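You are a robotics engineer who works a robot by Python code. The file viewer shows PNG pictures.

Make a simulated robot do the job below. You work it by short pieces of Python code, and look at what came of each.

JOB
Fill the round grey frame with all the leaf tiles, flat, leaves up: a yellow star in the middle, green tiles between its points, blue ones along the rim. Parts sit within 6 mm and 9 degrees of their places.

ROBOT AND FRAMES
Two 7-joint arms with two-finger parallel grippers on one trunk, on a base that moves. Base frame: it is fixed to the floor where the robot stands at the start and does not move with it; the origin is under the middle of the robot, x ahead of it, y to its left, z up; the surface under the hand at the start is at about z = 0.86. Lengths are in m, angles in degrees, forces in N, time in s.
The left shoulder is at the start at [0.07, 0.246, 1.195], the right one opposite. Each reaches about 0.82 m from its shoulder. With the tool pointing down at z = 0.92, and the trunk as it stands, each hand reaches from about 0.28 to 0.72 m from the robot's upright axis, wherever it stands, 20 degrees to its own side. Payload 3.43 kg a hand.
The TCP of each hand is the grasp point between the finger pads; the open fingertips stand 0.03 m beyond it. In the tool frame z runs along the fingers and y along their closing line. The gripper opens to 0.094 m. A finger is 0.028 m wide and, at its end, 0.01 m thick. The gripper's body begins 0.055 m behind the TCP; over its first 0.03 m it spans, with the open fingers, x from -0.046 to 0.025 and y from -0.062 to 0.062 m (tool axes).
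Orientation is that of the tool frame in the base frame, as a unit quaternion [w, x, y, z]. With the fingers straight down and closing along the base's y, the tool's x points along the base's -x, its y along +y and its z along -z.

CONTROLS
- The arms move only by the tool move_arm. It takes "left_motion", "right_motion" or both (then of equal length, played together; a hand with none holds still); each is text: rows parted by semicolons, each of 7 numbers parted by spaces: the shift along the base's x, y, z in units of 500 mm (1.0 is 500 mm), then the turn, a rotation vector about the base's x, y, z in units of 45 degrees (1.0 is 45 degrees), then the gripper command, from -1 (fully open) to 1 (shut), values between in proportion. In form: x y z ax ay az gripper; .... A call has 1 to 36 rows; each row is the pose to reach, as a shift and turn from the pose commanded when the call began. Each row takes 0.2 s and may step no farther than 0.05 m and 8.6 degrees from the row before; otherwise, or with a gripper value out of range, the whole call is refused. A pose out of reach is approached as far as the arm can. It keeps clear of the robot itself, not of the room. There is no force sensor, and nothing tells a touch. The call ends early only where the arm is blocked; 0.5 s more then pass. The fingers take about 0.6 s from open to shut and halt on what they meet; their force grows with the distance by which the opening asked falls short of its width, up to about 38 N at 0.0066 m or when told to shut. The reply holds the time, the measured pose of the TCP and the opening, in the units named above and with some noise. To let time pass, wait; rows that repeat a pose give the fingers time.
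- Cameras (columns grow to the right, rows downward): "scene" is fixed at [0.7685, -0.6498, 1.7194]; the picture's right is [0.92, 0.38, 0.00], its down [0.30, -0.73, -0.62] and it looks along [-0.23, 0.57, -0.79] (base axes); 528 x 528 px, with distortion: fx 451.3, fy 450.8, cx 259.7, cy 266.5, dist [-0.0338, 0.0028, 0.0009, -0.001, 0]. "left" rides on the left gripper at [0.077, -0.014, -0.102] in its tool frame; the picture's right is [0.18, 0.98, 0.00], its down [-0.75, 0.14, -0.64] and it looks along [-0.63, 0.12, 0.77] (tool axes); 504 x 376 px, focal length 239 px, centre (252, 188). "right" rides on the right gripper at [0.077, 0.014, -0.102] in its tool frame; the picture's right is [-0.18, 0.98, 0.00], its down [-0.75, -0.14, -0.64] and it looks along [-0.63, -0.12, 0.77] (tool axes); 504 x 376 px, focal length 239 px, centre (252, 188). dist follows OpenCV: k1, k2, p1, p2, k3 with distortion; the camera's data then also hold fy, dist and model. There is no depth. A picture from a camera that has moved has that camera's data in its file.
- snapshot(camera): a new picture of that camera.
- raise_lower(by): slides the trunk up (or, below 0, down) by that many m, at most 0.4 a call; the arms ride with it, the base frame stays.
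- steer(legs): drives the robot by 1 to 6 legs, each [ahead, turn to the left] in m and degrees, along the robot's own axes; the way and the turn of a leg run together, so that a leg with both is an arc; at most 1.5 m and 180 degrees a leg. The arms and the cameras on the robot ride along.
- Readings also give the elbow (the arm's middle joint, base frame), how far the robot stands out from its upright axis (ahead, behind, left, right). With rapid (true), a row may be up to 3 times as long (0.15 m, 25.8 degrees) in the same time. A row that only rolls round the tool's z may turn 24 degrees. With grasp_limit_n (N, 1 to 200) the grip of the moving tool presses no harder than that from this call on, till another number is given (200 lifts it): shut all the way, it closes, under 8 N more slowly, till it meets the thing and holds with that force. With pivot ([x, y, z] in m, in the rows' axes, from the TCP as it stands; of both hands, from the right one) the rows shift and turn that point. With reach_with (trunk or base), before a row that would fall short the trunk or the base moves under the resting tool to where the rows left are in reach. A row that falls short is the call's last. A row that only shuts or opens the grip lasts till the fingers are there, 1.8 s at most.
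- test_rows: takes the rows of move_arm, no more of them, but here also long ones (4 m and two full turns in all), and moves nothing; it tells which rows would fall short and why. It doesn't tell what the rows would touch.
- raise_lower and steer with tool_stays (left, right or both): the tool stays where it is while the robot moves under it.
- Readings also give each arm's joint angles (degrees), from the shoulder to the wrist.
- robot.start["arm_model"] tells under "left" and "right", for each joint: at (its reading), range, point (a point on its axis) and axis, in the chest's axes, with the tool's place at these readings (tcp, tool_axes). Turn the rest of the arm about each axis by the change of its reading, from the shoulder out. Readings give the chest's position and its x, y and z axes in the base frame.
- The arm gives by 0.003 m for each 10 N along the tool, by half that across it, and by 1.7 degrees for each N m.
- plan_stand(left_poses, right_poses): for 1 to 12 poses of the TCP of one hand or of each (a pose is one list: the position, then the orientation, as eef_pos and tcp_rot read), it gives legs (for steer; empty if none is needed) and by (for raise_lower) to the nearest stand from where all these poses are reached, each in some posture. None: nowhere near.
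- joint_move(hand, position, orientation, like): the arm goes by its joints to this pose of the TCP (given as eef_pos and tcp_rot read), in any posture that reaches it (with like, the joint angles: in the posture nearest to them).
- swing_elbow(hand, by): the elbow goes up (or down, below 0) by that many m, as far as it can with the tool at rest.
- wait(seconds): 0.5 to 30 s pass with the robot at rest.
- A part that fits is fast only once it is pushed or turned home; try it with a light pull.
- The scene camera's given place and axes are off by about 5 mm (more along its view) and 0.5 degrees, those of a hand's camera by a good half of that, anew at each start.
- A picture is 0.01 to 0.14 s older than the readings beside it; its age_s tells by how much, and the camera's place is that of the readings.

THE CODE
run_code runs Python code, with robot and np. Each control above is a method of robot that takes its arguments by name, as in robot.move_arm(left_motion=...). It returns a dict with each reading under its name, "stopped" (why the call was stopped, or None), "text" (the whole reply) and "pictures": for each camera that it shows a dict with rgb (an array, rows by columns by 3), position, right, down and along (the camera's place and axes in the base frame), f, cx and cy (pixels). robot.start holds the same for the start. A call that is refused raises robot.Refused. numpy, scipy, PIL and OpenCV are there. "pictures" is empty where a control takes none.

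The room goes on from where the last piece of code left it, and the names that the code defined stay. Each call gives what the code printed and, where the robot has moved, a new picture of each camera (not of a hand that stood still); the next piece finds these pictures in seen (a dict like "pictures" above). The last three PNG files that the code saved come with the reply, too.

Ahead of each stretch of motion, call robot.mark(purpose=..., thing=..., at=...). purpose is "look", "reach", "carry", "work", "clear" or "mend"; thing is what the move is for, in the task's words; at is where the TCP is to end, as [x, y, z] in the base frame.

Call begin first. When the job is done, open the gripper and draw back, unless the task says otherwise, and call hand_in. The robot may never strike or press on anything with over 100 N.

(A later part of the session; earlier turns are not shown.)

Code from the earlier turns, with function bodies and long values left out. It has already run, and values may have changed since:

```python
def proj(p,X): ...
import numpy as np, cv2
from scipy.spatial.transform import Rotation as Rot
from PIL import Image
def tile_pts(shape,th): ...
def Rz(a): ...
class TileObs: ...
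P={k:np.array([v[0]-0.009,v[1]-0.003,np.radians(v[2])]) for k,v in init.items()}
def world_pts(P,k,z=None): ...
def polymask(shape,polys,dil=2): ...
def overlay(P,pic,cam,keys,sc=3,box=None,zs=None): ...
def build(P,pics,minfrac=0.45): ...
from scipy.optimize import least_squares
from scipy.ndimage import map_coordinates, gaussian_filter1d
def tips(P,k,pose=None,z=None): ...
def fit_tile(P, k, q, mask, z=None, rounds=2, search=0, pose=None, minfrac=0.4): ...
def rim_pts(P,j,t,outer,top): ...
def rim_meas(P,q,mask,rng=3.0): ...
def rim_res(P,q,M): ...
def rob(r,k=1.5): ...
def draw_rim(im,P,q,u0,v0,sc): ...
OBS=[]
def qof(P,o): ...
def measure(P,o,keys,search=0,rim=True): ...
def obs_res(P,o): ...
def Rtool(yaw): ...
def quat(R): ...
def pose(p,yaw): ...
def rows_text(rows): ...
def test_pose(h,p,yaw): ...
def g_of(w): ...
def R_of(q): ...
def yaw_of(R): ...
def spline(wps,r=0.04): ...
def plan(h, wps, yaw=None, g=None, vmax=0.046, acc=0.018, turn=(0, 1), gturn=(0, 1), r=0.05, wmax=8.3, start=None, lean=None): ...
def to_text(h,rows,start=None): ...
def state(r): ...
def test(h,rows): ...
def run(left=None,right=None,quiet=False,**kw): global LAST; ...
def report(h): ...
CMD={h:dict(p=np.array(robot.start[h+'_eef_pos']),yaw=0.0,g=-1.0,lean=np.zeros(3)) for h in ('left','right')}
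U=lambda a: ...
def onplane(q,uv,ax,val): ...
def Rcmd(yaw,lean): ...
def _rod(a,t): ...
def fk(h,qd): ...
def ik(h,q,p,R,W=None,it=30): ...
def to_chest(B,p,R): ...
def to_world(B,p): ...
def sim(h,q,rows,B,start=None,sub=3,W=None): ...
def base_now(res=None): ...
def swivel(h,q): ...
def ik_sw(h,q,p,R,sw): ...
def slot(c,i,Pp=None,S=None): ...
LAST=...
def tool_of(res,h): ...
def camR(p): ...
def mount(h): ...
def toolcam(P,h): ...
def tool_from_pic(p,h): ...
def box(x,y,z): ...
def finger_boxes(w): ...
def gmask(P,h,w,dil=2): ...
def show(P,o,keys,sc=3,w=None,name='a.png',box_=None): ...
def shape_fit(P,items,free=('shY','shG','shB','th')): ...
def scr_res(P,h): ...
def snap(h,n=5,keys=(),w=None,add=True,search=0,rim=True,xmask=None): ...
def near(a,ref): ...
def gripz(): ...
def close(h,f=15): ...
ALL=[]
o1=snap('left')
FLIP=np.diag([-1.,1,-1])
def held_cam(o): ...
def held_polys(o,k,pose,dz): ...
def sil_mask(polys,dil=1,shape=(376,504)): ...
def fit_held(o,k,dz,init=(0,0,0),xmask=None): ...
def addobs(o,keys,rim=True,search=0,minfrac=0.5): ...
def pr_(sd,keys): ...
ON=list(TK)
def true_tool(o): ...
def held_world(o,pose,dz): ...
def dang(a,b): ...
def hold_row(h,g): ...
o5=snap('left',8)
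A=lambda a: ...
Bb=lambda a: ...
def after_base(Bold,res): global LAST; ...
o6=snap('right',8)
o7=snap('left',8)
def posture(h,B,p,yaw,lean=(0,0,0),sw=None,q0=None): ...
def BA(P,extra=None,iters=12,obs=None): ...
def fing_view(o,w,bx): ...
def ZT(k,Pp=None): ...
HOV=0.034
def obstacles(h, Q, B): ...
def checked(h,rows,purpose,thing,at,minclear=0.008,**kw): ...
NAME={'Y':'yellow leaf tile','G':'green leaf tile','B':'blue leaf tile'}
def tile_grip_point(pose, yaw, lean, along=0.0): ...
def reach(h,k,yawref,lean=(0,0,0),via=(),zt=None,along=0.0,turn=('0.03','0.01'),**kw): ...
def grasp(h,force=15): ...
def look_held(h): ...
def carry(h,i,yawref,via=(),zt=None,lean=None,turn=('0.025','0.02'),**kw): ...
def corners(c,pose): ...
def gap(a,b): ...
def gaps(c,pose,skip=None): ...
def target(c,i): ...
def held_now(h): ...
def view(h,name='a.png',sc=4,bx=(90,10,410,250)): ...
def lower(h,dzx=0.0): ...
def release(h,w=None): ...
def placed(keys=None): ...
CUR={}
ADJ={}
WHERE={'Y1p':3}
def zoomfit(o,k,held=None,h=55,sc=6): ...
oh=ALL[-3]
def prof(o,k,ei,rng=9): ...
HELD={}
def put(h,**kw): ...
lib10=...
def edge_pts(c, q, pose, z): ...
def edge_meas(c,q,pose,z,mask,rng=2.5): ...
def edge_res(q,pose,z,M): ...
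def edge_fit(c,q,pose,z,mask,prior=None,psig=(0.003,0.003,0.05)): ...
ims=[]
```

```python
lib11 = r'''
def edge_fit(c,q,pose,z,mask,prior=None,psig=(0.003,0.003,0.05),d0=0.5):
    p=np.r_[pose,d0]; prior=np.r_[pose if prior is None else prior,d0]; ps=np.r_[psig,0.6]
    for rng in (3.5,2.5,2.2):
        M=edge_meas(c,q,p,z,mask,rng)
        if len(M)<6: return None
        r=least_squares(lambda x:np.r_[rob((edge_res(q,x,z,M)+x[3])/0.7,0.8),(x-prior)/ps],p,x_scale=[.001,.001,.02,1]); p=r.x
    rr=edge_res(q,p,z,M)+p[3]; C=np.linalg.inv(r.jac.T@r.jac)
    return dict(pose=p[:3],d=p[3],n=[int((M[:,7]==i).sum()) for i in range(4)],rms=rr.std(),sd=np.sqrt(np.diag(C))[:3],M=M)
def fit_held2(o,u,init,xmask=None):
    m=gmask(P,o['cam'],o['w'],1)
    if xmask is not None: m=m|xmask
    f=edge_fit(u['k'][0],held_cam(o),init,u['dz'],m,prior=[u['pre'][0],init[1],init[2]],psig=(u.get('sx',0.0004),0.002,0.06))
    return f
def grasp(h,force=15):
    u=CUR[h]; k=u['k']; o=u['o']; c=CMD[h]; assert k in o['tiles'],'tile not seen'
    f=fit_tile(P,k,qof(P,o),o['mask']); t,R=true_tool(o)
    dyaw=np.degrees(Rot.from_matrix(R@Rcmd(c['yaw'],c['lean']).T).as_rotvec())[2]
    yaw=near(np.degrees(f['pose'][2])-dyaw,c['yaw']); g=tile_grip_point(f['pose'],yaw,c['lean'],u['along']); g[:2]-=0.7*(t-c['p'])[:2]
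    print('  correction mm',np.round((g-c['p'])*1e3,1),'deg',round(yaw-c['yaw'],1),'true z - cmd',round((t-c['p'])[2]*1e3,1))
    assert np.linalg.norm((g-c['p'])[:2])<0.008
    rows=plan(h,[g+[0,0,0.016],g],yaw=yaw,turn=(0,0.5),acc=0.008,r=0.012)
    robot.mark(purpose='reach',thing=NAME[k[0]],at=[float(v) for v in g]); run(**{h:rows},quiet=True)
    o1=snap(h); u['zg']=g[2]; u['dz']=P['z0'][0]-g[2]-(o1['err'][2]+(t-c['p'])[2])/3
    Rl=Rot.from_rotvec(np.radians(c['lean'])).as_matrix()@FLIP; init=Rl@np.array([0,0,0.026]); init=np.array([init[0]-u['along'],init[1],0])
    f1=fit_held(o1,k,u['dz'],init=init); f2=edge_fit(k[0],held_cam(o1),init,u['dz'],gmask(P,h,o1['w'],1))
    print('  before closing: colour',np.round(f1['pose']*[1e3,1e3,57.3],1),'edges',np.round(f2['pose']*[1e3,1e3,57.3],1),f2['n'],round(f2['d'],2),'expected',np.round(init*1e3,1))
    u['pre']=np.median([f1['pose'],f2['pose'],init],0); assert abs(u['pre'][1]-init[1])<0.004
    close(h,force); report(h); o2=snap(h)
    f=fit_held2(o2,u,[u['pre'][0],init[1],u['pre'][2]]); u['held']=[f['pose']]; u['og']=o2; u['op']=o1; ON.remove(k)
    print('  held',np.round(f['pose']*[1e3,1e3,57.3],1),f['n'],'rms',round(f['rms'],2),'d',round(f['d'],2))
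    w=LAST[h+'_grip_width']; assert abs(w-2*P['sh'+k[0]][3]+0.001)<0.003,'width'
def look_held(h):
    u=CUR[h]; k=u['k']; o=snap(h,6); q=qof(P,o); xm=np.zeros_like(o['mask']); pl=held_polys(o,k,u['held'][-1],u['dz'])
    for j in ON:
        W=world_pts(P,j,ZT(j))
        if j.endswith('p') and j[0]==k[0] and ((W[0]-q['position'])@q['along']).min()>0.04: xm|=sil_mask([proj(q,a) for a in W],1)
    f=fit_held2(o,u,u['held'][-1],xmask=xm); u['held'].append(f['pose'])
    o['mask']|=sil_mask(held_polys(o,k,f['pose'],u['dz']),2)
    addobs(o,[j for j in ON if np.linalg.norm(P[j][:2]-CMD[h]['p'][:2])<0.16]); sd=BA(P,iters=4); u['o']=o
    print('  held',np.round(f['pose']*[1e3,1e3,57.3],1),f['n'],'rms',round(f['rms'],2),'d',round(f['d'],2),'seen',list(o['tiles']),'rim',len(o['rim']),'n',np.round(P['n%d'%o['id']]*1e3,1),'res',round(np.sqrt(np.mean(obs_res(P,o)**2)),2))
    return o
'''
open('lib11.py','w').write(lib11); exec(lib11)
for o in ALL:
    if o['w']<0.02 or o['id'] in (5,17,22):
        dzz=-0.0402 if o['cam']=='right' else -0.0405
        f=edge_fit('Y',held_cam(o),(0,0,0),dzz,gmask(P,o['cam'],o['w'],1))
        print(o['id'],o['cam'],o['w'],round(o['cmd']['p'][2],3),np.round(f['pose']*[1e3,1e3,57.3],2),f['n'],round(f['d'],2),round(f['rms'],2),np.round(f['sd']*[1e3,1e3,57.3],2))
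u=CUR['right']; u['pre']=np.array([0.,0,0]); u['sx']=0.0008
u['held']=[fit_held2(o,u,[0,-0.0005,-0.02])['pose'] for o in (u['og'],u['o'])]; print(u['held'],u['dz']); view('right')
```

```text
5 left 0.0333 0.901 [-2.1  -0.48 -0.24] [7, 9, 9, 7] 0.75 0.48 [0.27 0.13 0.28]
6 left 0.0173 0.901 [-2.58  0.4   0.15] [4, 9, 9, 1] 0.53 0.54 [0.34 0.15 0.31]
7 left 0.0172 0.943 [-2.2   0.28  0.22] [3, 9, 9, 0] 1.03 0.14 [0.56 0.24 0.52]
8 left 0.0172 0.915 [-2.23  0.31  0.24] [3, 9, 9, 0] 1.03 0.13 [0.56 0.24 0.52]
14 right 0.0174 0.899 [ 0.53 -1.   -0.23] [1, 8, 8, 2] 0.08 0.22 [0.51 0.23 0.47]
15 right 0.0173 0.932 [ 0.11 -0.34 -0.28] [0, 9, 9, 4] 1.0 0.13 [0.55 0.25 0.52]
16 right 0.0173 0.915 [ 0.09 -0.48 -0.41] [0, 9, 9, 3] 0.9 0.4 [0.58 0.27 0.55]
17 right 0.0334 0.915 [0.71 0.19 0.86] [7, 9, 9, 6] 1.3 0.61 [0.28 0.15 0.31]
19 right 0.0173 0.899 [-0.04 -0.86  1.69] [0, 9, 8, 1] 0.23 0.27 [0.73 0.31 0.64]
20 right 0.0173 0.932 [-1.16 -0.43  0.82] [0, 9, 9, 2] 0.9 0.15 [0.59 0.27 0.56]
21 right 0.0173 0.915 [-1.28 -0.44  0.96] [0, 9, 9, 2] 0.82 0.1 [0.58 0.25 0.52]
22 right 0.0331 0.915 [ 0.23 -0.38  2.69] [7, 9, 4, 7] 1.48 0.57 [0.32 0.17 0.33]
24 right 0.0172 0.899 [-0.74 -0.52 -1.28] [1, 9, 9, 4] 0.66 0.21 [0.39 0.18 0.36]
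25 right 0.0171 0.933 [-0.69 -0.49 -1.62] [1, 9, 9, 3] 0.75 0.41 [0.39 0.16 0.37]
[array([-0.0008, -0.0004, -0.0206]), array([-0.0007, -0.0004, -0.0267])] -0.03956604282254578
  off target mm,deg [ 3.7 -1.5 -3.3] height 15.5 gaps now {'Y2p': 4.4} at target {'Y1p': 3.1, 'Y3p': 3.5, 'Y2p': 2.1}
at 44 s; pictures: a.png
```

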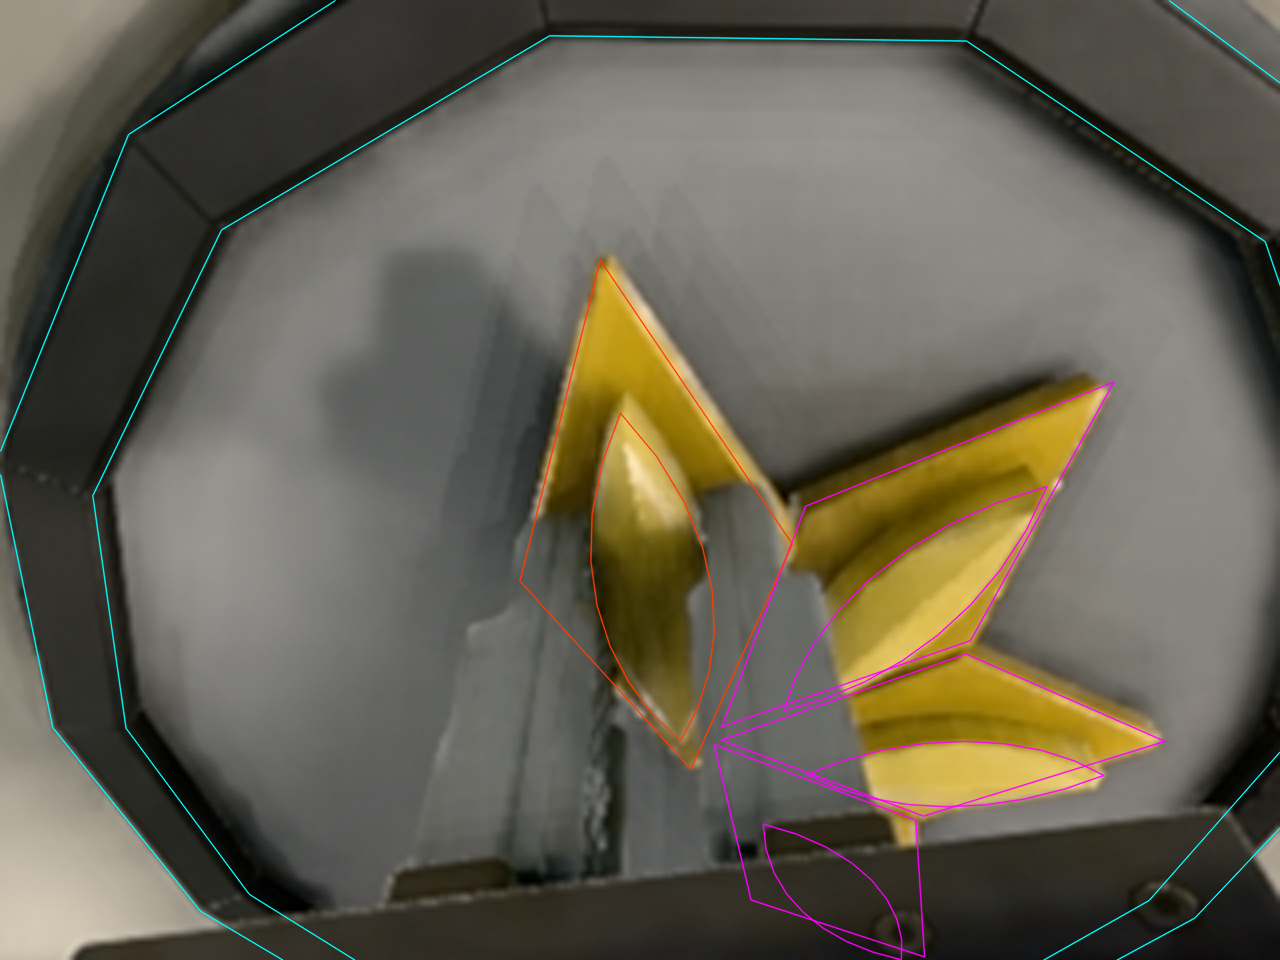

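```python
lower('right')
```

```text
right t 46.0 pos [0.5525, -0.0113, 0.916] err mm [ 1.2 -1.9  0.4] deg [-0.15 -0.07  0.21] w 0.0171 
   q [103.7, 46.9, 59.5, 115.5, -67.5, -80.2, -34.1] elbow [0.5011, -0.3155, 1.2335] out [0.491, 0.272, 0.311, 0.515] chest [0.084, 0.0008, 1.1965]
  held [-0.6 -0.4 -1.2] [0, 9, 9, 4] rms 0.12 d 0.95 seen ['Y2p'] rim 47 n [-0.2 -0.5  0.9 -0.1 -0.3  0. ] res 0.54
  off target mm,deg [ 1.1 -0.1  0.2] height -0.0 gaps now {'Y1p': 3.6, 'Y3p': 4.5, 'Y2p': 2.9} at target {'Y1p': 3.1, 'Y3p': 3.5, 'Y2p': 2.1}
at 46 s; pictures: scene, right, a.png
```

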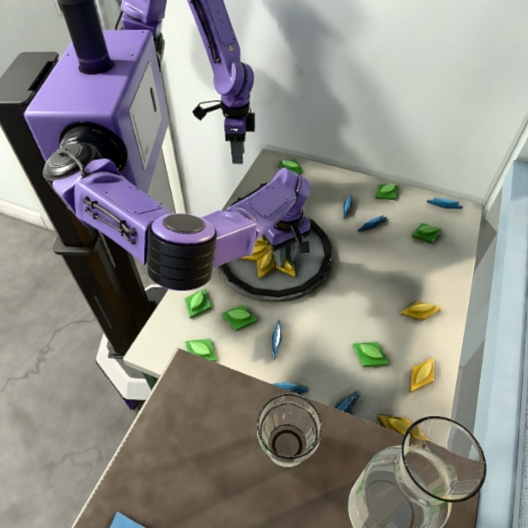

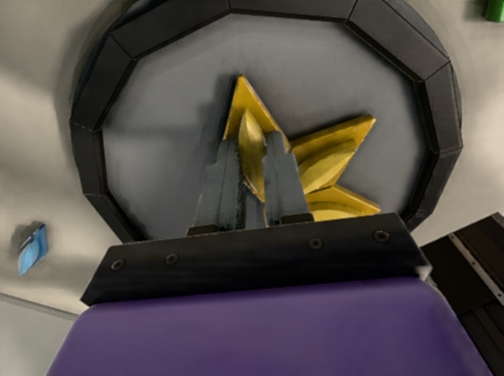

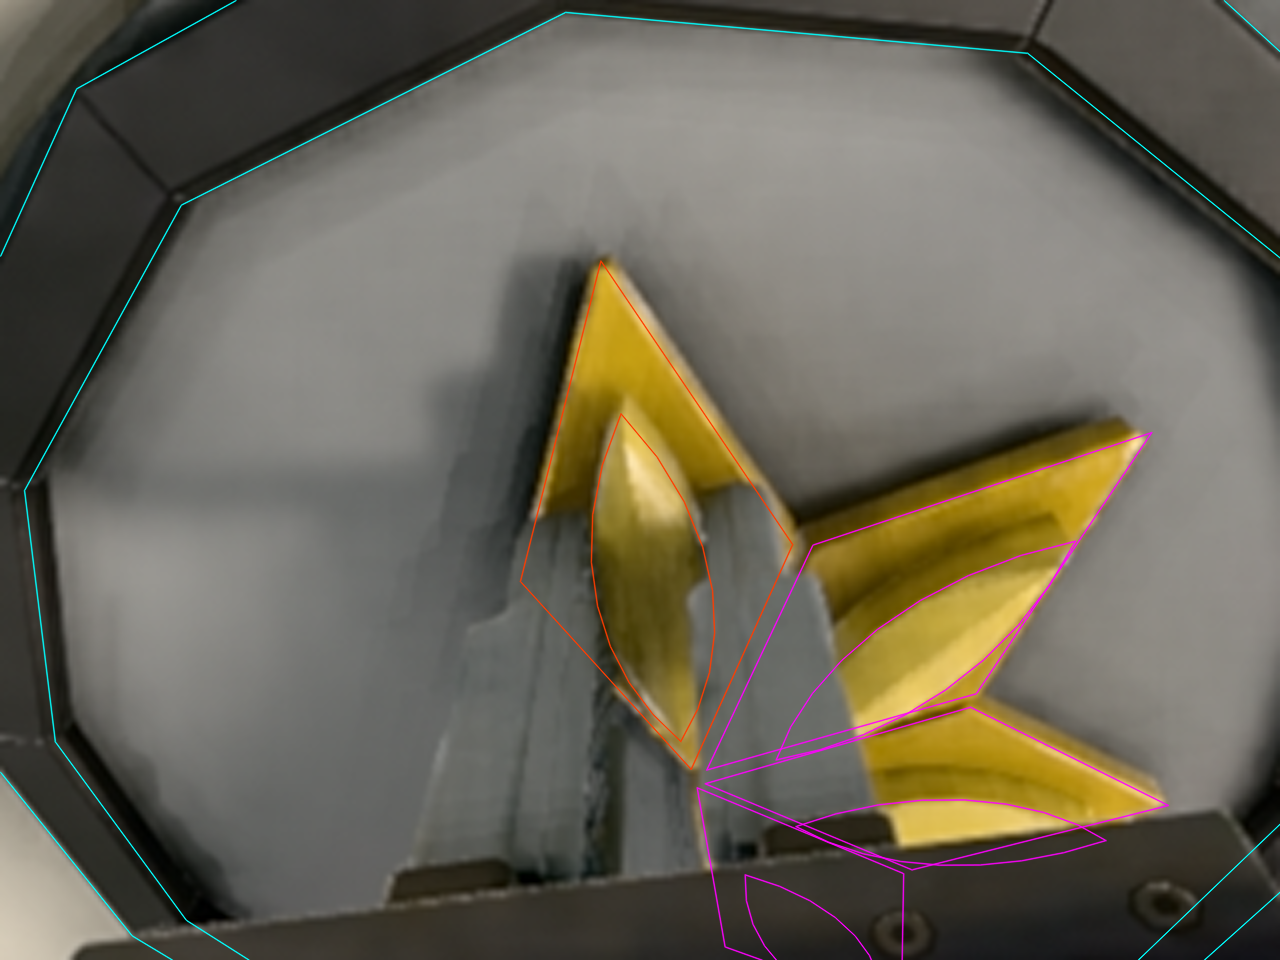

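```python
u=CUR['right']; HELD['Y4p']=('right',held_now('right')[0],CMD['right']['yaw'],np.array(u['held'])); release('right')
c=CMD['right']; mid=[0.76,-0.12,0.965]
rows=plan('right',[[c['p'][0],c['p'][1],0.965],mid],yaw=85,turn=('0.03',1))
checked('right',rows,'reach','yellow leaf tile',[*P['Y6'][:2],0.90])
Bold=base_now(); keep=dict(CMD['right'])
res=robot.steer(legs=[[0,26]],tool_stays='right'); after_base(Bold,res); print(res['text'])
```

```text
Y4p slot 6 off [ 0.7 -0.1  0.8] {'Y1p': 3.8, 'Y3p': 4.1, 'Y2p': 2.1}
reach 10 rows; sim end [106.  46.  57.  74. -47. -87. -18.] clear wall,counter,glass [0.364, 0.124, 0.155] 
right t 49.0 pos [0.7607, -0.121, 0.9657] err mm [ 0.7 -1.   0.7] deg [-0.39  0.26  0.06] w 0.0331 
   q [107.3, 45.6, 55.3, 73.6, -46.2, -87.1, -18.1] elbow [0.5005, -0.312, 1.2449] out [0.656, 0.272, 0.311, 0.511] chest [0.0845, -0.0002, 1.1952]
stopped None base [0.0855, 0.0016, 45.8] chest [ 0.0837 -0.0003  1.1987 45.8711] out [0.441, 0.272, 0.31, 0.631]
left pred [0.22   0.2992 1.0035] reading [-0.  -1.8 -3.7] camera [ 1.4 -2.9 -5.6] [-0.04  0.11  0.14] [-0.13  0.04  0.29]
right pred [0.7438 0.1866 0.9685] reading [  17.1 -309.    -3.6] camera [  17.1 -310.5   -3.5] [ -0.32  -0.06 -25.81] [ -0.24  -0.04 -25.89]
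time_s: 53.6
left_eef_pos: [0.22, 0.2974, 0.9998]
left_tcp_rot: [-0.001, -0.391, 0.92, 0.0]
left_grip_width: 0.0333
left_joint angles: [164.3, 0.4, 30.5, 139.3, -8.9, -32.9, 53.4]
left_elbow: [0.0386, 0.2832, 1.471]
right_eef_pos: [0.7609, -0.1224, 0.9649]
right_tcp_rot: [-0.002, -0.676, 0.737, -0.002]
right_grip_width: 0.0331
right_joint angles: [125.8, 102.3, 53.4, 98.7, -62.3, -109.2, -5.2]
right_elbow: [0.5019, -0.3336, 1.162]
trunk travel left (down, up): [-0.778, 0.062]
robot x, y, heading: [0.0855, 0.0016, 45.8]
stands out: [0.441, 0.272, 0.31, 0.631]
chest position: [0.0837, -0.0003, 1.1987]
chest axes: [[0.6963, 0.7178, 0.0001], [-0.7178, 0.6963, 0.0002], [0.0001, -0.0002, 1.0]]
at 54 s; pictures: scene, right, left
```

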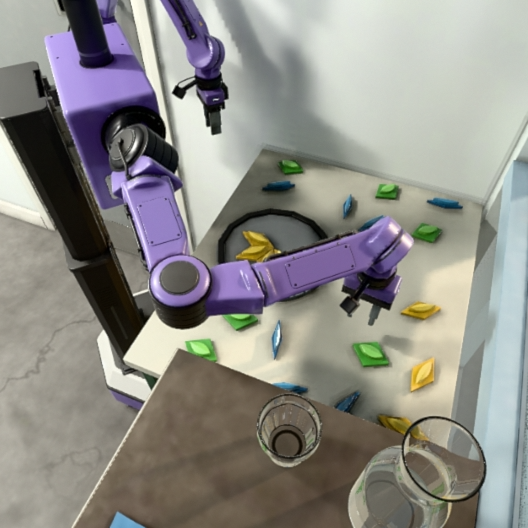

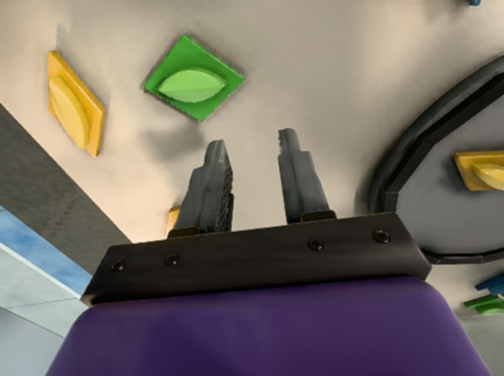

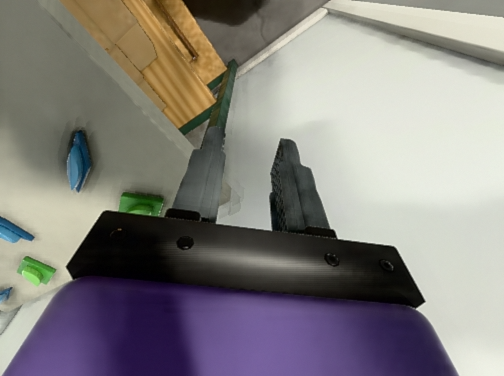

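```python
CMD['right']=dict(keep,p=np.array([0.7609,-0.1229,0.9650]),yaw=85.05)
def simseq(h,seq,q0=None,B=None,st=None):
    B=base_now() if B is None else B; q=np.array(LAST[h+'_joint angles']) if q0 is None else q0; st=dict(CMD[h]) if st is None else st
    for nm,xy,z,yaw,lean in seq:
        rows=plan(h,[[st['p'][0],st['p'][1],max(0.958,st['p'][2])],[*xy,0.958],[*xy,z]],yaw=yaw,lean=lean,start=st,turn=('0.03','0.02'))
        Q,E,er=sim(h,q,rows,B,start=st,sub=2); q=Q[-1]; st=state(rows[-1])
        print('  ',nm,np.round(q),'elbow',np.round(E[-1],3),'sw',round(swivel(h,q)),'err',round(er.max()*1e3,1),'q3',round(Q[:,3].min()),round(Q[:,3].max()),'clear',[float(v) for v in obstacles(h,Q,B)])
    return q,st
Z=(0,0,0)
seq=[('Y6',P['Y6'][:2],.9,72,Z),('s2',slot('Y',2)[:2],.915,116,Z),('Y5',P['Y5'][:2],.9,30,Z),('s1',slot('Y',1)[:2],.915,64,Z),('Y7',P['Y7'][:2],.9,-9,(0,-5,0)),('s0',slot('Y',0)[:2],.915,13,(0,-5,0)),('G4',P['G4'][:2],.9,-12,Z),('g1',slot('G',1)[:2],.915,0,Z)]
q0=np.array(LAST['right_joint angles']); print(swivel('right',q0)); simseq('right',seq)
for sw in (-60,-45):
    q1,e=ik_sw('right',q0,*to_chest(base_now(),CMD['right']['p'],Rcmd(85,np.zeros(3))),sw); print(sw,np.round(q1),to_world(base_now(),fk('right',q1)[2][3])); simseq('right',seq,q1)
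print(Rcmd(0,(0,-5,0))[:,2])
```

```text
-94.94759359870812
   Y6 [ 95.  64.  45.  35. -30. -83. -39.] elbow [ 0.591 -0.193  1.19 ] sw -50 err 0.0 q3 35 96 clear [0.48, 0.051, 0.125]
   s2 [119.  73.  40. 139. -78. -82.  18.] elbow [ 0.575 -0.236  1.23 ] sw -77 err 0.0 q3 37 140 clear [0.292, 0.052, 0.124]
   Y5 [101.  56.  43.  50. -37. -78.  23.] elbow [ 0.598 -0.151  1.211] sw -53 err 0.0 q3 50 140 clear [0.292, 0.113, 0.13]
   s1 [126.  73.  34. 133. -75. -80.  61.] elbow [ 0.571 -0.242  1.238] sw -74 err 0.0 q3 51 133 clear [0.292, 0.127, 0.136]
   Y7 [119.  78.  17.  44. -32. -72.  29.] elbow [ 0.564 -0.263  1.208] sw -46 err 0.0 q3 44 134 clear [0.292, -0.001, 0.065]
   s0 [139.  86.  21. 135. -82. -87. 109.] elbow [ 0.544 -0.294  1.202] sw -82 err 0.0 q3 45 136 clear [0.333, -0.009, 0.065]
   G4 [ 154.  105.   23.   84.  -72. -102.   78.] elbow [ 0.509 -0.321  1.128] sw -97 err 0.0 q3 84 136 clear [0.333, -0.0, 0.124]
   g1 [125.  56.  34. 129. -72. -68. 129.] elbow [ 0.584 -0.168  1.282] sw -63 err 0.0 q3 84 131 clear [0.251, 0.013, 0.124]
-60 [ 10. 110. 145.  98. -50. -77. -21.] [ 0.514  -0.3085  1.2871]
   Y6 [  50.   62.  146.   35.  -82. -105.  -28.] elbow [ 0.578 -0.202  1.123] sw -113 err 0.0 q3 35 96 clear [0.48, 0.073, 0.124]
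   s2 [  21.   72.  141.  139.  -77. -111.   24.] elbow [ 0.544 -0.267  1.109] sw -103 err 0.0 q3 37 140 clear [0.292, 0.044, 0.124]
   Y5 [  51.   54.  144.   50.  -84. -111.   37.] elbow [ 0.58  -0.163  1.1  ] sw -118 err 0.0 q3 50 140 clear [0.292, 0.047, 0.126]
   s1 [  24.   75.  140.  133.  -76. -108.   67.] elbow [ 0.547 -0.271  1.123] sw -100 err 0.0 q3 51 133 clear [0.292, 0.05, 0.128]
   Y7 [ 29.  81. 142.  44. -64. -87.  39.] elbow [ 0.548 -0.283  1.156] sw -85 err 0.0 q3 44 134 clear [0.292, 0.026, 0.065]
   s0 [ 17.  88. 145. 135. -82. -93. 109.] elbow [ 0.538 -0.3    1.178] sw -87 err 0.0 q3 45 136 clear [0.333, 0.026, 0.065]
   G4 [ 21.  96. 135.  84. -59. -80.  69.] elbow [ 0.529 -0.312  1.215] sw -69 err 0.0 q3 84 136 clear [0.333, 0.079, 0.124]
   g1 [  29.   61.  137.  129.  -74. -121.  142.] elbow [ 0.551 -0.223  1.073] sw -111 err 0.0 q3 84 131 clear [0.251, 0.058, 0.126]
-45 [  7. 112. 147.  98. -49. -75. -23.] [ 0.5149 -0.303   1.2961]
   Y6 [  50.   62.  146.   35.  -82. -105.  -28.] elbow [ 0.578 -0.202  1.123] sw -113 err 0.0 q3 35 96 clear [0.48, 0.073, 0.124]
   s2 [  21.   72.  141.  139.  -77. -111.   24.] elbow [ 0.544 -0.267  1.109] sw -103 err 0.0 q3 37 140 clear [0.292, 0.044, 0.124]
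   Y5 [  51.   54.  144.   50.  -84. -111.   37.] elbow [ 0.58  -0.163  1.1  ] sw -118 err 0.0 q3 50 140 clear [0.292, 0.047, 0.126]
   s1 [  24.   75.  140.  133.  -76. -108.   67.] elbow [ 0.547 -0.271  1.123] sw -100 err 0.0 q3 51 133 clear [0.292, 0.05, 0.128]
   Y7 [ 29.  81. 142.  44. -64. -87.  39.] elbow [ 0.548 -0.283  1.156] sw -85 err 0.0 q3 44 134 clear [0.292, 0.026, 0.065]
   s0 [ 17.  88. 145. 135. -82. -93. 109.] elbow [ 0.538 -0.3    1.178] sw -87 err 0.0 q3 45 136 clear [0.333, 0.026, 0.065]
   G4 [ 21.  96. 135.  84. -59. -80.  69.] elbow [ 0.529 -0.312  1.215] sw -69 err 0.0 q3 84 136 clear [0.333, 0.079, 0.124]
   g1 [  29.   61.  137.  129.  -74. -121.  142.] elbow [ 0.551 -0.223  1.073] sw -111 err 0.0 q3 84 131 clear [0.251, 0.058, 0.126]
[ 0.0872  0.     -0.9962]
at 54 s; pictures: none, as the robot has not moved
```

```python
B=base_now(); hv=tile_grip_point(P['Y6'],72,np.zeros(3))+[0,0,HOV]
for sw in (-35,-20,-5):
    q1,e=ik_sw('right',np.array([95,64,45,35,-30,-83,-39.]),*to_chest(B,hv,Rcmd(72,np.zeros(3))),sw); print(sw,np.round(q1),to_world(B,fk('right',q1)[2][3]))
    Qi=[q0+(q1-q0)*t for t in np.linspace(0,1,9)]; print('  interp z',np.round([to_world(B,fk('right',q)[0])[2] for q in Qi],3),'y',np.round([to_world(B,fk('right',q)[0])[1] for q in Qi],3),obstacles('right',Qi,B))
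    simseq('right',seq,q1,st=dict(p=hv,yaw=72,g=0,lean=np.zeros(3)))
```

```text
-35 [111.  60.  17.  39. -15. -81. -42.] [ 0.5915 -0.1861  1.2266]
  interp z [0.966 0.942 0.922 0.907 0.898 0.895 0.9   0.912 0.934] y [-0.124 -0.124 -0.128 -0.135 -0.144 -0.154 -0.162 -0.166 -0.165] (np.float64(0.48), np.float64(0.046), np.float64(0.124))
   Y6 [102.  59.  20.  35. -11. -78. -45.] elbow [ 0.595 -0.176  1.204] sw -31 err 0.0 q3 35 40 clear [0.48, 0.09, 0.134]
   s2 [146.  35.   8. 139. -72. -39.   6.] elbow [ 0.536 -0.121  1.381] sw -36 err 0.0 q3 37 140 clear [0.292, 0.09, 0.134]
   Y5 [110.  45.  11.  50. -10. -69.  11.] elbow [ 0.597 -0.111  1.242] sw -25 err 0.0 q3 50 140 clear [0.292, 0.248, 0.253]
   s1 [147.  23.  -0. 133. -51. -26.  31.] elbow [ 0.507 -0.078  1.408] sw -20 err 0.0 q3 51 133 clear [0.292, 0.251, 0.256]
   Y7 [122.  70.  -3.  44. -13. -66.  22.] elbow [ 0.573 -0.241  1.226] sw -28 err 0.0 q3 44 134 clear [0.292, 0.026, 0.065]
   s0 [149.  11. -11. 135. -35. -10.  57.] elbow [ 0.474 -0.041  1.425] sw -4 err 0.0 q3 45 136 clear [0.333, 0.026, 0.065]
   G4 [148.  55. -25.  84. -21. -51.  42.] elbow [ 0.558 -0.216  1.316] sw -24 err 0.0 q3 84 136 clear [0.333, 0.152, 0.181]
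   g1 [145.   5.   4. 129. -19. -20.  74.] elbow [ 0.46  -0.002  1.417] sw -7 err 0.0 q3 84 131 clear [0.251, 0.152, 0.182]
-20 [113.  55.   1.  39.   0. -78. -47.] [ 0.594  -0.1685  1.2358]
  interp z [0.966 0.934 0.908 0.89  0.879 0.876 0.884 0.903 0.934] y [-0.124 -0.119 -0.122 -0.129 -0.141 -0.153 -0.164 -0.169 -0.165] (np.float64(0.48), np.float64(0.046), np.float64(0.124))
   Y6 [104.  55.   5.  35.   3. -76. -50.] elbow [ 0.597 -0.162  1.211] sw -17 err 0.0 q3 35 40 clear [0.48, 0.09, 0.134]
   s2 [148.   9.   1. 139. -39. -14. -28.] elbow [ 0.463 -0.027  1.427] sw -9 err 0.0 q3 37 140 clear [0.292, 0.09, 0.134]
   Y5 [110.  37.  -5.  50.   9. -66.   3.] elbow [ 0.593 -0.081  1.251] sw -7 err 0.0 q3 50 140 clear [0.292, 0.264, 0.288]
   s1 [147.   8.  -4. 133. -16. -17.  -3.] elbow [ 0.467 -0.022  1.422] sw -5 err 0.0 q3 51 133 clear [0.292, 0.265, 0.289]
   Y7 [119.  62. -18.  44.  10. -64.  13.] elbow [ 0.583 -0.213  1.235] sw -7 err 0.0 q3 44 134 clear [0.292, 0.026, 0.065]
   s0 [147.   6. -12. 135.   1.  -8.  23.] elbow [ 0.459 -0.018  1.425] sw 2 err 0.0 q3 45 136 clear [0.333, 0.026, 0.065]
   G4 [137.  42. -32.  84.   8. -46.  22.] elbow [ 0.567 -0.151  1.331] sw -3 err 0.0 q3 84 136 clear [0.333, 0.152, 0.2]
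   g1 [145.  -4.   1. 129.  16. -18.  43.] elbow [0.424 0.03  1.419] sw 3 err 0.0 q3 84 131 clear [0.251, 0.152, 0.2]
-5 [112.  50. -12.  39.  16. -76. -53.] [ 0.5959 -0.149   1.2401]
  interp z [0.966 0.926 0.896 0.874 0.862 0.86  0.871 0.895 0.934] y [-0.124 -0.116 -0.118 -0.127 -0.141 -0.157 -0.17  -0.175 -0.165] (np.float64(0.478), np.float64(0.046), np.float64(0.124))
   Y6 [104.  50.  -8.  35.  18. -75. -54.] elbow [ 0.599 -0.146  1.214] sw -3 err 0.0 q3 35 40 clear [0.48, 0.09, 0.134]
   s2 [148.   2.   0. 139.  -8. -11. -58.] elbow [ 0.44  -0.002  1.43 ] sw -2 err 0.0 q3 37 140 clear [0.292, 0.09, 0.134]
   Y5 [108.  29. -19.  50.  29. -66.  -5.] elbow [ 0.587 -0.05   1.25 ] sw 10 err 0.0 q3 50 140 clear [0.292, 0.272, 0.318]
   s1 [146.   1.  -6. 133.  14. -16. -29.] elbow [0.445 0.005 1.423] sw 2 err 0.0 q3 51 133 clear [0.292, 0.274, 0.32]
   Y7 [112.  55. -31.  44.  33. -64.   5.] elbow [ 0.591 -0.184  1.234] sw 12 err 0.0 q3 44 134 clear [0.292, 0.026, 0.065]
   s0 [147.   2. -13. 135.  31.  -9.  -4.] elbow [ 0.448 -0.001  1.424] sw 6 err 0.0 q3 45 136 clear [0.333, 0.026, 0.065]
   G4 [128.  32. -39.  84.  34. -47.   6.] elbow [ 0.57  -0.097  1.325] sw 14 err 0.0 q3 84 136 clear [0.333, 0.152, 0.2]
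   g1 [145. -13.  -2. 129.  44. -22.  21.] elbow [0.391 0.057 1.413] sw 12 err 0.0 q3 84 131 clear [0.251, 0.152, 0.2]
at 54 s; pictures: none, as the robot has not moved
```

```python
o=reach('right','Y6',72,zt=0.955); print(swivel('right',LAST['right_joint angles'])); show(P,o,ON,w=o['w'])
q0=np.array(LAST['right_joint angles']); B=base_now()
for sw in (swivel('right',q0),-44,-38):
    q1,e=ik_sw('right',q0,*to_chest(B,CMD['right']['p'],Rcmd(72,np.zeros(3))),sw); print(sw,np.round(q1),to_world(B,fk('right',q1)[2][3])); simseq('right',seq[1:],q1)
```

```text
reach 6 rows; sim end [102.  67.  44.  39. -34. -87. -35.] clear wall,counter,glass [0.48, 0.052, 0.125] 
right t 55.6 pos [0.9095, -0.1649, 0.933] err mm [-1.1  0.  -0.7] deg [-0.32  0.05 -0.05] w 0.0331 
   q [103.5, 67.5, 43.5, 40.6, -34.7, -86.7, -34.7] elbow [0.5898, -0.2071, 1.2078] out [0.505, 0.272, 0.31, 0.763] chest [0.0839, -0.0001, 1.1987]
  seen ['Y6', 'G4'] moved mm [0.5 0.1 0.5] n [ 0.  -0.4 -0.1  0.2 -0.  -0. ]
-56.338132114506024
-56.338132114506024 [102.  67.  44.  40. -34. -87. -35.] [ 0.5877 -0.206   1.2066]
   s2 [119.  73.  40. 139. -78. -82.  18.] elbow [ 0.575 -0.237  1.229] sw -77 err 0.0 q3 41 140 clear [0.292, 0.053, 0.124]
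   Y5 [100.  56.  44.  50. -37. -78.  23.] elbow [ 0.599 -0.151  1.21 ] sw -53 err 0.0 q3 50 140 clear [0.292, 0.112, 0.13]
   s1 [125.  73.  34. 133. -75. -80.  61.] elbow [ 0.571 -0.242  1.237] sw -74 err 0.0 q3 51 133 clear [0.292, 0.126, 0.135]
   Y7 [119.  78.  18.  44. -33. -72.  29.] elbow [ 0.563 -0.263  1.208] sw -47 err 0.0 q3 44 134 clear [0.292, 0.0, 0.065]
   s0 [138.  87.  22. 135. -82. -87. 109.] elbow [ 0.544 -0.294  1.202] sw -82 err 0.0 q3 45 136 clear [0.333, -0.009, 0.065]
   G4 [ 153.  105.   23.   84.  -71. -102.   77.] elbow [ 0.509 -0.321  1.129] sw -97 err 0.0 q3 84 136 clear [0.333, 0.001, 0.124]
   g1 [125.  56.  34. 129. -72. -69. 129.] elbow [ 0.585 -0.168  1.281] sw -63 err 0.0 q3 84 131 clear [0.251, 0.013, 0.124]
-44 [109.  63.  27.  40. -23. -83. -39.] [ 0.59   -0.1955  1.2192]
   s2 [135.  63.  23. 139. -78. -70.  16.] elbow [ 0.574 -0.211  1.279] sw -65 err 0.0 q3 41 140 clear [0.292, 0.013, 0.126]
   Y5 [106.  52.  29.  50. -27. -74.  19.] elbow [ 0.599 -0.136  1.226] sw -41 err 0.0 q3 50 140 clear [0.292, 0.158, 0.151]
   s1 [142.  58.  14. 133. -73. -62.  56.] elbow [ 0.568 -0.203  1.306] sw -57 err 0.0 q3 51 133 clear [0.292, 0.203, 0.184]
   Y7 [122.  70.  -3.  44. -13. -66.  22.] elbow [ 0.573 -0.241  1.226] sw -28 err 0.0 q3 44 134 clear [0.292, 0.026, 0.065]
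   s0 [149.  11. -11. 135. -35. -10.  57.] elbow [ 0.474 -0.041  1.425] sw -4 err 0.0 q3 45 136 clear [0.333, 0.026, 0.065]
   G4 [148.  55. -26.  84. -21. -51.  42.] elbow [ 0.559 -0.216  1.316] sw -24 err 0.0 q3 84 136 clear [0.333, 0.152, 0.181]
   g1 [145.   5.   4. 130. -19. -19.  74.] elbow [ 0.459 -0.001  1.417] sw -7 err 0.0 q3 85 131 clear [0.251, 0.152, 0.182]
-38 [111.  61.  20.  40. -18. -81. -41.] [ 0.5911 -0.1895  1.2245]
   s2 [146.  35.   8. 139. -72. -39.   6.] elbow [ 0.536 -0.122  1.381] sw -36 err 0.0 q3 41 140 clear [0.292, 0.091, 0.135]
   Y5 [110.  45.  11.  50. -10. -69.  11.] elbow [ 0.597 -0.112  1.242] sw -25 err 0.0 q3 50 140 clear [0.292, 0.248, 0.253]
   s1 [147.  23.   0. 133. -51. -26.  32.] elbow [ 0.508 -0.079  1.407] sw -20 err 0.0 q3 51 133 clear [0.292, 0.251, 0.256]
   Y7 [122.  70.  -3.  44. -13. -66.  22.] elbow [ 0.573 -0.241  1.226] sw -28 err 0.0 q3 44 134 clear [0.292, 0.026, 0.065]
   s0 [149.  11. -11. 135. -35. -10.  57.] elbow [ 0.474 -0.041  1.425] sw -4 err 0.0 q3 45 136 clear [0.333, 0.026, 0.065]
   G4 [148.  55. -26.  84. -21. -51.  42.] elbow [ 0.559 -0.216  1.316] sw -24 err 0.0 q3 84 136 clear [0.333, 0.152, 0.181]
   g1 [145.   5.   4. 130. -19. -19.  74.] elbow [ 0.459 -0.001  1.417] sw -7 err 0.0 q3 85 131 clear [0.251, 0.152, 0.182]
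at 56 s; pictures: scene, right, a.png
```

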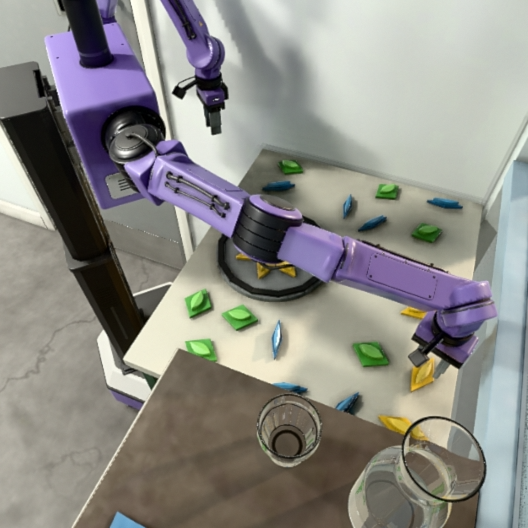

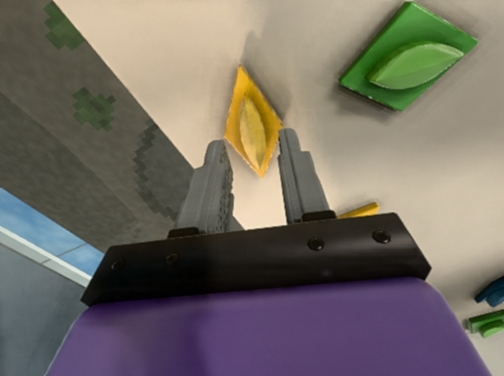

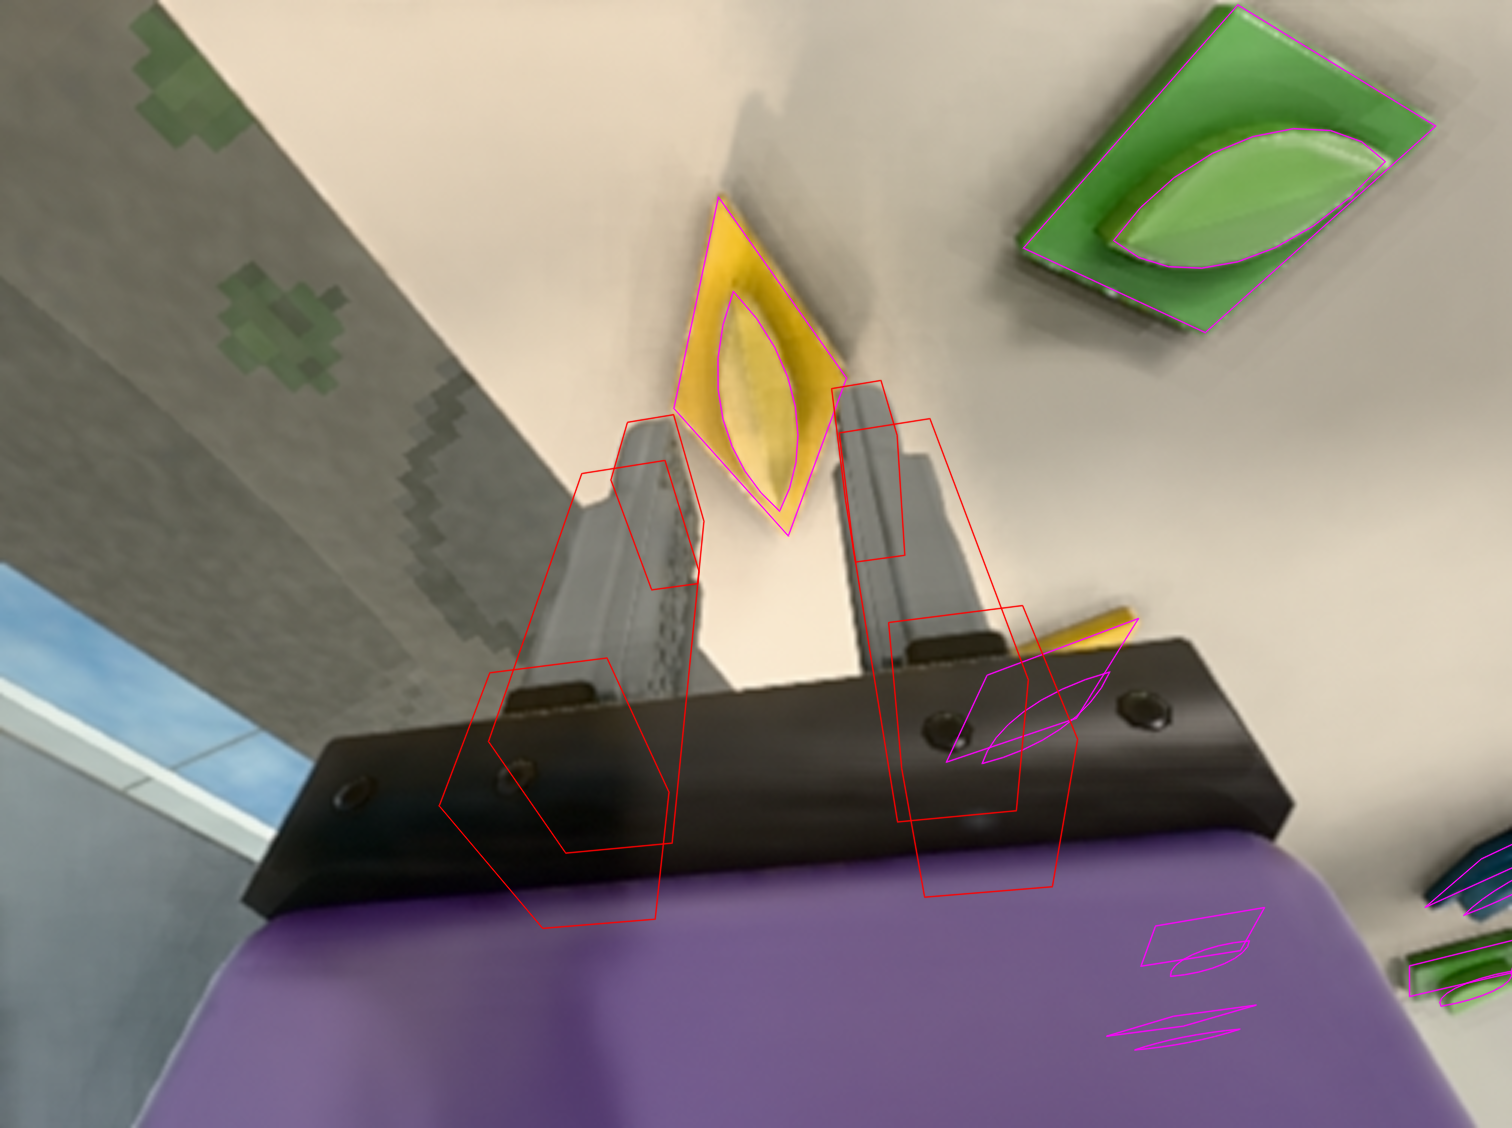

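```python
robot.mark(purpose='reach',thing='yellow leaf tile',at=[float(v) for v in CMD['right']['p']])
LAST=robot.swing_elbow(hand='right',by=0.02); print(LAST['stopped']); report('right'); print(swivel('right',LAST['right_joint angles']))
o=snap('right'); addobs(o,['Y6','G4']); BA(P,iters=3); CUR['right']['o']=o; print(o['err'])
grasp('right'); carry('right',2,116);
```

```text
None
right t 56.7 pos [0.9097, -0.1653, 0.9326] err mm [-0.9 -0.4 -1.1] deg [-0.25 -0.04 -0.21] w 0.0331 
   q [110.7, 63.2, 23.9, 40.7, -22.2, -82.0, -39.3] elbow [0.59, -0.1983, 1.2189] out [0.505, 0.272, 0.31, 0.763] chest [0.0848, 0.0002, 1.1962]
-42.2785853671406
[-0.     -0.0003 -0.0016]
  correction mm [  1.3   0.6 -34.1] deg 0.7 true z - cmd -1.3
  before closing: colour [ 0.1 -0.   0. ] edges [ 0.1 -0.3 -0.4] [7, 8, 9, 7] 0.61 expected [0. 0. 0.]
right t 59.2 pos [0.9114, -0.1651, 0.9004] err mm [-0.6 -0.8  0.8] deg [-0.02 -0.16 -0.07] w 0.0173 
   q [100.9, 60.9, 26.7, 35.7, -17.5, -78.9, -43.8] elbow [0.5942, -0.1829, 1.2016] out [0.509, 0.272, 0.311, 0.763] chest [0.0843, 0.0004, 1.1963]
  held [ 0.3 -0.2 -0.2] [0, 8, 8, 4] rms 0.53 d 0.4
carry 14 rows; sim end [151.  35.   7. 140. -65. -40.   2.] clear wall,counter,glass [0.293, 0.09, 0.134] 
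right t 62.6 pos [0.4927, 0.064, 0.9326] err mm [ 0.1 -0.2 -0. ] deg [-0.22 -0.13 -0.19] w 0.0172 
   q [135.7, 66.8, 26.2, 140.2, -73.5, -76.3, 16.5] elbow [0.5733, -0.2255, 1.2688] out [0.386, 0.272, 0.31, 0.584] chest [0.0843, -0.0003, 1.1982]
  held [-0.2 -0.1 -0. ] [0, 9, 9, 3] rms 0.14 d 1.01 seen ['Y1p', 'Y3p'] rim 47 n [ 0.1 -0.1 -0.9  0.  -0.   0. ] res 0.31
  off target mm,deg [ 1.  -1.4 -0.2] height 18.4 gaps now {'Y1p': 0.5, 'Y3p': 2.1, 'Y2p': 3.0, 'Y4p': 2.5} at target {'Y1p': 1.1, 'Y3p': 2.8, 'Y2p': 4.2, 'Y4p': 3.6}
at 63 s; pictures: scene, right, a.png
```

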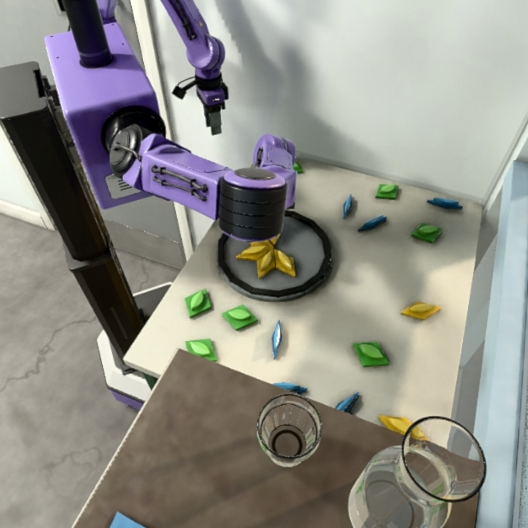

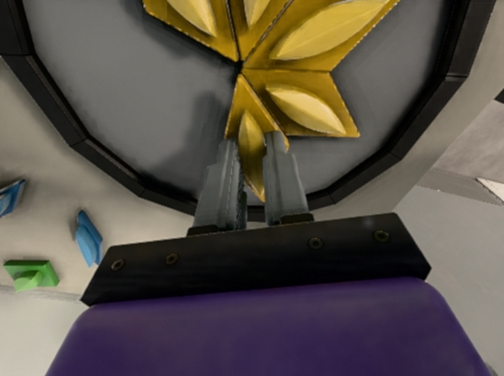

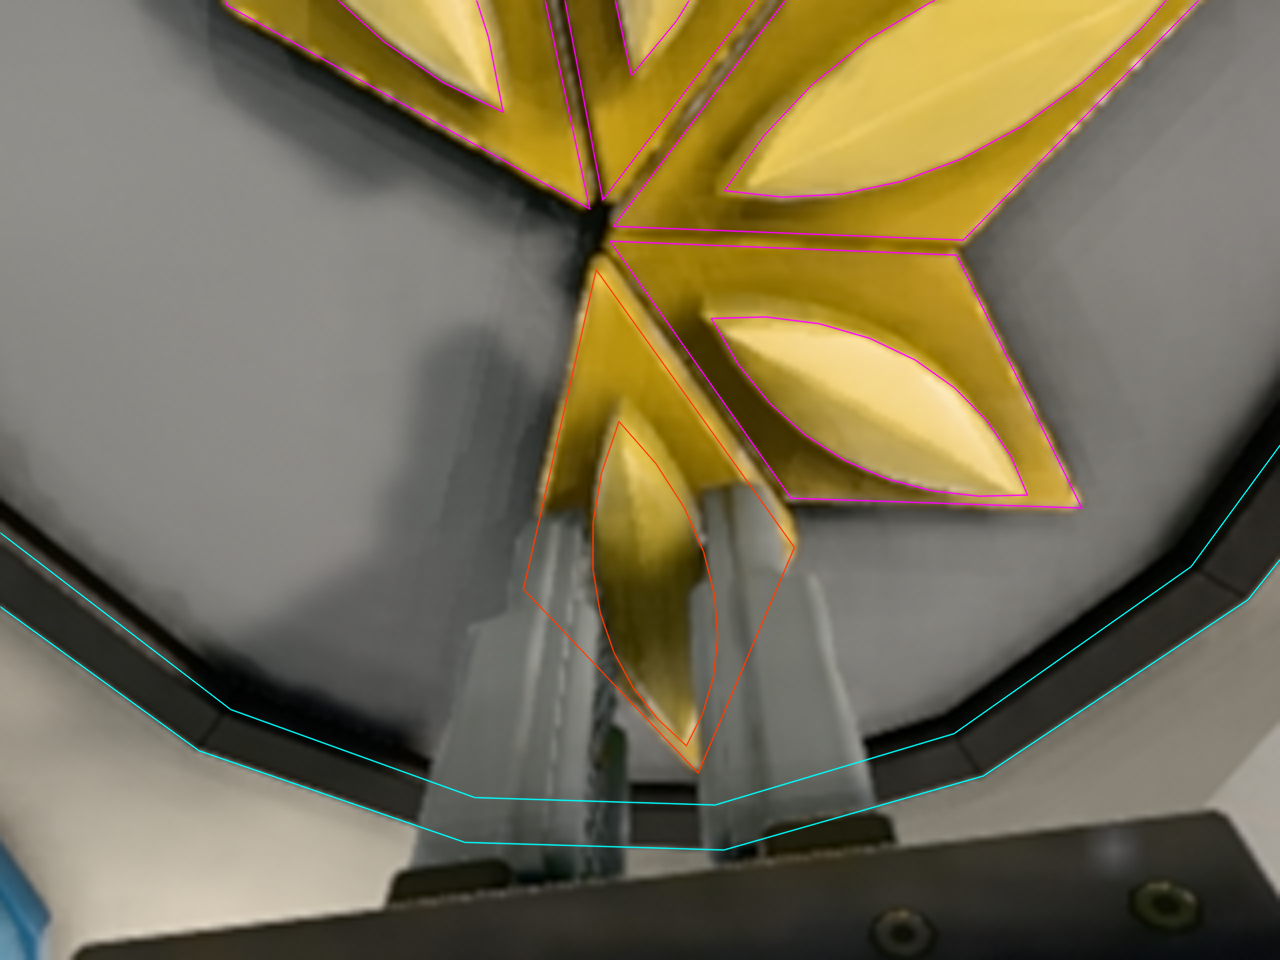

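```python
lib12 = r'''
SLOTS=[(c,i) for c in 'YGB' for i in range(7)]
def edge_pairs():
    out=[]; C={s:corners(s[0],slot(*s)) for s in SLOTS}
    for a in SLOTS:
        for b in SLOTS:
            if a<b:
                for i in range(4):
                    for j in range(4):
                        if np.linalg.norm((C[a][i]+C[a][(i+1)%4]-C[b][j]-C[b][(j+1)%4])/2)<0.005: out.append((a,i,b,j))
    return out
def readjust(show_=True):
    pairs=edge_pairs(); fixed={(j[0],WHERE[j]):j for j in ON if j.endswith('p')}; free=[s for s in SLOTS if s not in fixed]; nom={s:slot(*s) for s in SLOTS}
    fx={s:np.r_[P[j][:2],nom[s][2]+dang(P[j][2],nom[s][2])] for s,j in fixed.items()}
    x0,y0,ph=P['F']; an=ph+(np.arange(14)+.5)*np.pi/7; N=np.stack([np.cos(an),np.sin(an)],1); ap=P['fs'][0]*np.cos(np.pi/14)
    rimp=[]
    for s in SLOTS[14:]:
        C=corners('B',nom[s])
        for i in range(4):
            m=(C[i]+C[(i+1)%4])/2-[x0,y0]; j=np.argmax(N@m)
            if ap-N[j]@m<0.005: rimp.append((s,i,j))
    def gp(x):
        ps=dict(fx); ps.update({s:nom[s]+x[3*n:3*n+3] for n,s in enumerate(free)}); C={s:corners(s[0],ps[s]) for s in ps}; r=[]
        for a,i,b,j in pairs:
            if a in fx and b in fx: continue
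            e=C[a][(i+1)%4]-C[a][i]; n=np.array([e[1],-e[0]])/np.linalg.norm(e); r+=list((C[b][[j,(j+1)%4]]-C[a][i])@n)
        for s,i,j in rimp:
            if s not in fx: r+=list(ap-(C[s][[i,(i+1)%4]]-[x0,y0])@N[j])
        return np.array(r)
    sol=least_squares(lambda x:np.r_[np.exp(-(gp(x)-0.002)/0.0012),x/np.tile([.0025,.0025,.05],len(free))],np.zeros(3*len(free)),x_scale=np.tile([.001,.001,.02],len(free)))
    for n,s in enumerate(free): ADJ[s]=sol.x[3*n:3*n+3]
    if show_: print('  smallest gap to come %.1f mm; largest shift %.1f mm'%(gp(sol.x).min()*1e3,np.abs(sol.x.reshape(-1,3)[:,:2]).max()*1e3))
'''
open('lib12.py','w').write(lib12); exec(lib12)
addobs(CUR['right']['o'],[j for j in ON if j.endswith('p')],minfrac=0.25); print(CUR['right']['o']['tiles'].keys()); BA(P,iters=4)
placed(); readjust(); print({s:np.round(ADJ[s]*[1e3,1e3,57.3],1) for s in ADJ if s[0]=='Y'}); view('right')
lower('right')
```

```text
dict_keys(['Y1p', 'Y3p'])
   Y1p slot 3 off [0.5 0.5 0.4] {'Y3p': 2.1, 'Y2p': 5.6, 'Y4p': 4.3}
   Y3p slot 4 off [0.5 0.4 0.5] {'Y1p': 2.1, 'Y2p': 2.8, 'Y4p': 4.2}
   Y2p slot 5 off [ 0.6 -1.4 -0.1] {'Y1p': 5.6, 'Y3p': 2.8, 'Y4p': 2.2}
   Y4p slot 6 off [ 0.8 -0.1  0.8] {'Y1p': 4.3, 'Y3p': 4.2, 'Y2p': 2.2}
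  smallest gap to come 1.7 mm; largest shift 0.9 mm
{('Y', 0): array([-0. ,  0. ,  0.4]), ('Y', 1): array([0. , 0.1, 0.2]), ('Y', 2): array([-0.1,  0.8,  0.3])}
  off target mm,deg [ 1.1 -2.3 -0.5] height 18.4 gaps now {'Y1p': 0.5, 'Y3p': 2.1, 'Y2p': 3.0, 'Y4p': 2.4} at target {'Y1p': 2.0, 'Y3p': 3.6, 'Y2p': 4.5, 'Y4p': 4.5}
right t 63.9 pos [0.492, 0.0666, 0.916] err mm [0.5 0.1 0.3] deg [-0.41 -0.01 -0.25] w 0.0172 
   q [131.6, 64.4, 26.6, 139.0, -77.1, -72.6, 16.5] elbow [0.5779, -0.2129, 1.2694] out [0.387, 0.272, 0.31, 0.578] chest [0.0839, 0.0, 1.1982]
  held [-0.1 -0.9 -0.1] [1, 0, 9, 3] rms 0.27 d 0.18 seen ['Y1p', 'Y3p'] rim 37 n [ 0.6  0.8 -0.6 -0.6  0.5  0.3] res 0.43
  off target mm,deg [-0.2  0.5  0. ] height 1.1 gaps now {'Y1p': 2.2, 'Y3p': 4.0, 'Y2p': 4.9, 'Y4p': 5.1} at target {'Y1p': 1.9, 'Y3p': 3.6, 'Y2p': 4.5, 'Y4p': 4.6}
at 64 s; pictures: scene, right, a.png
```

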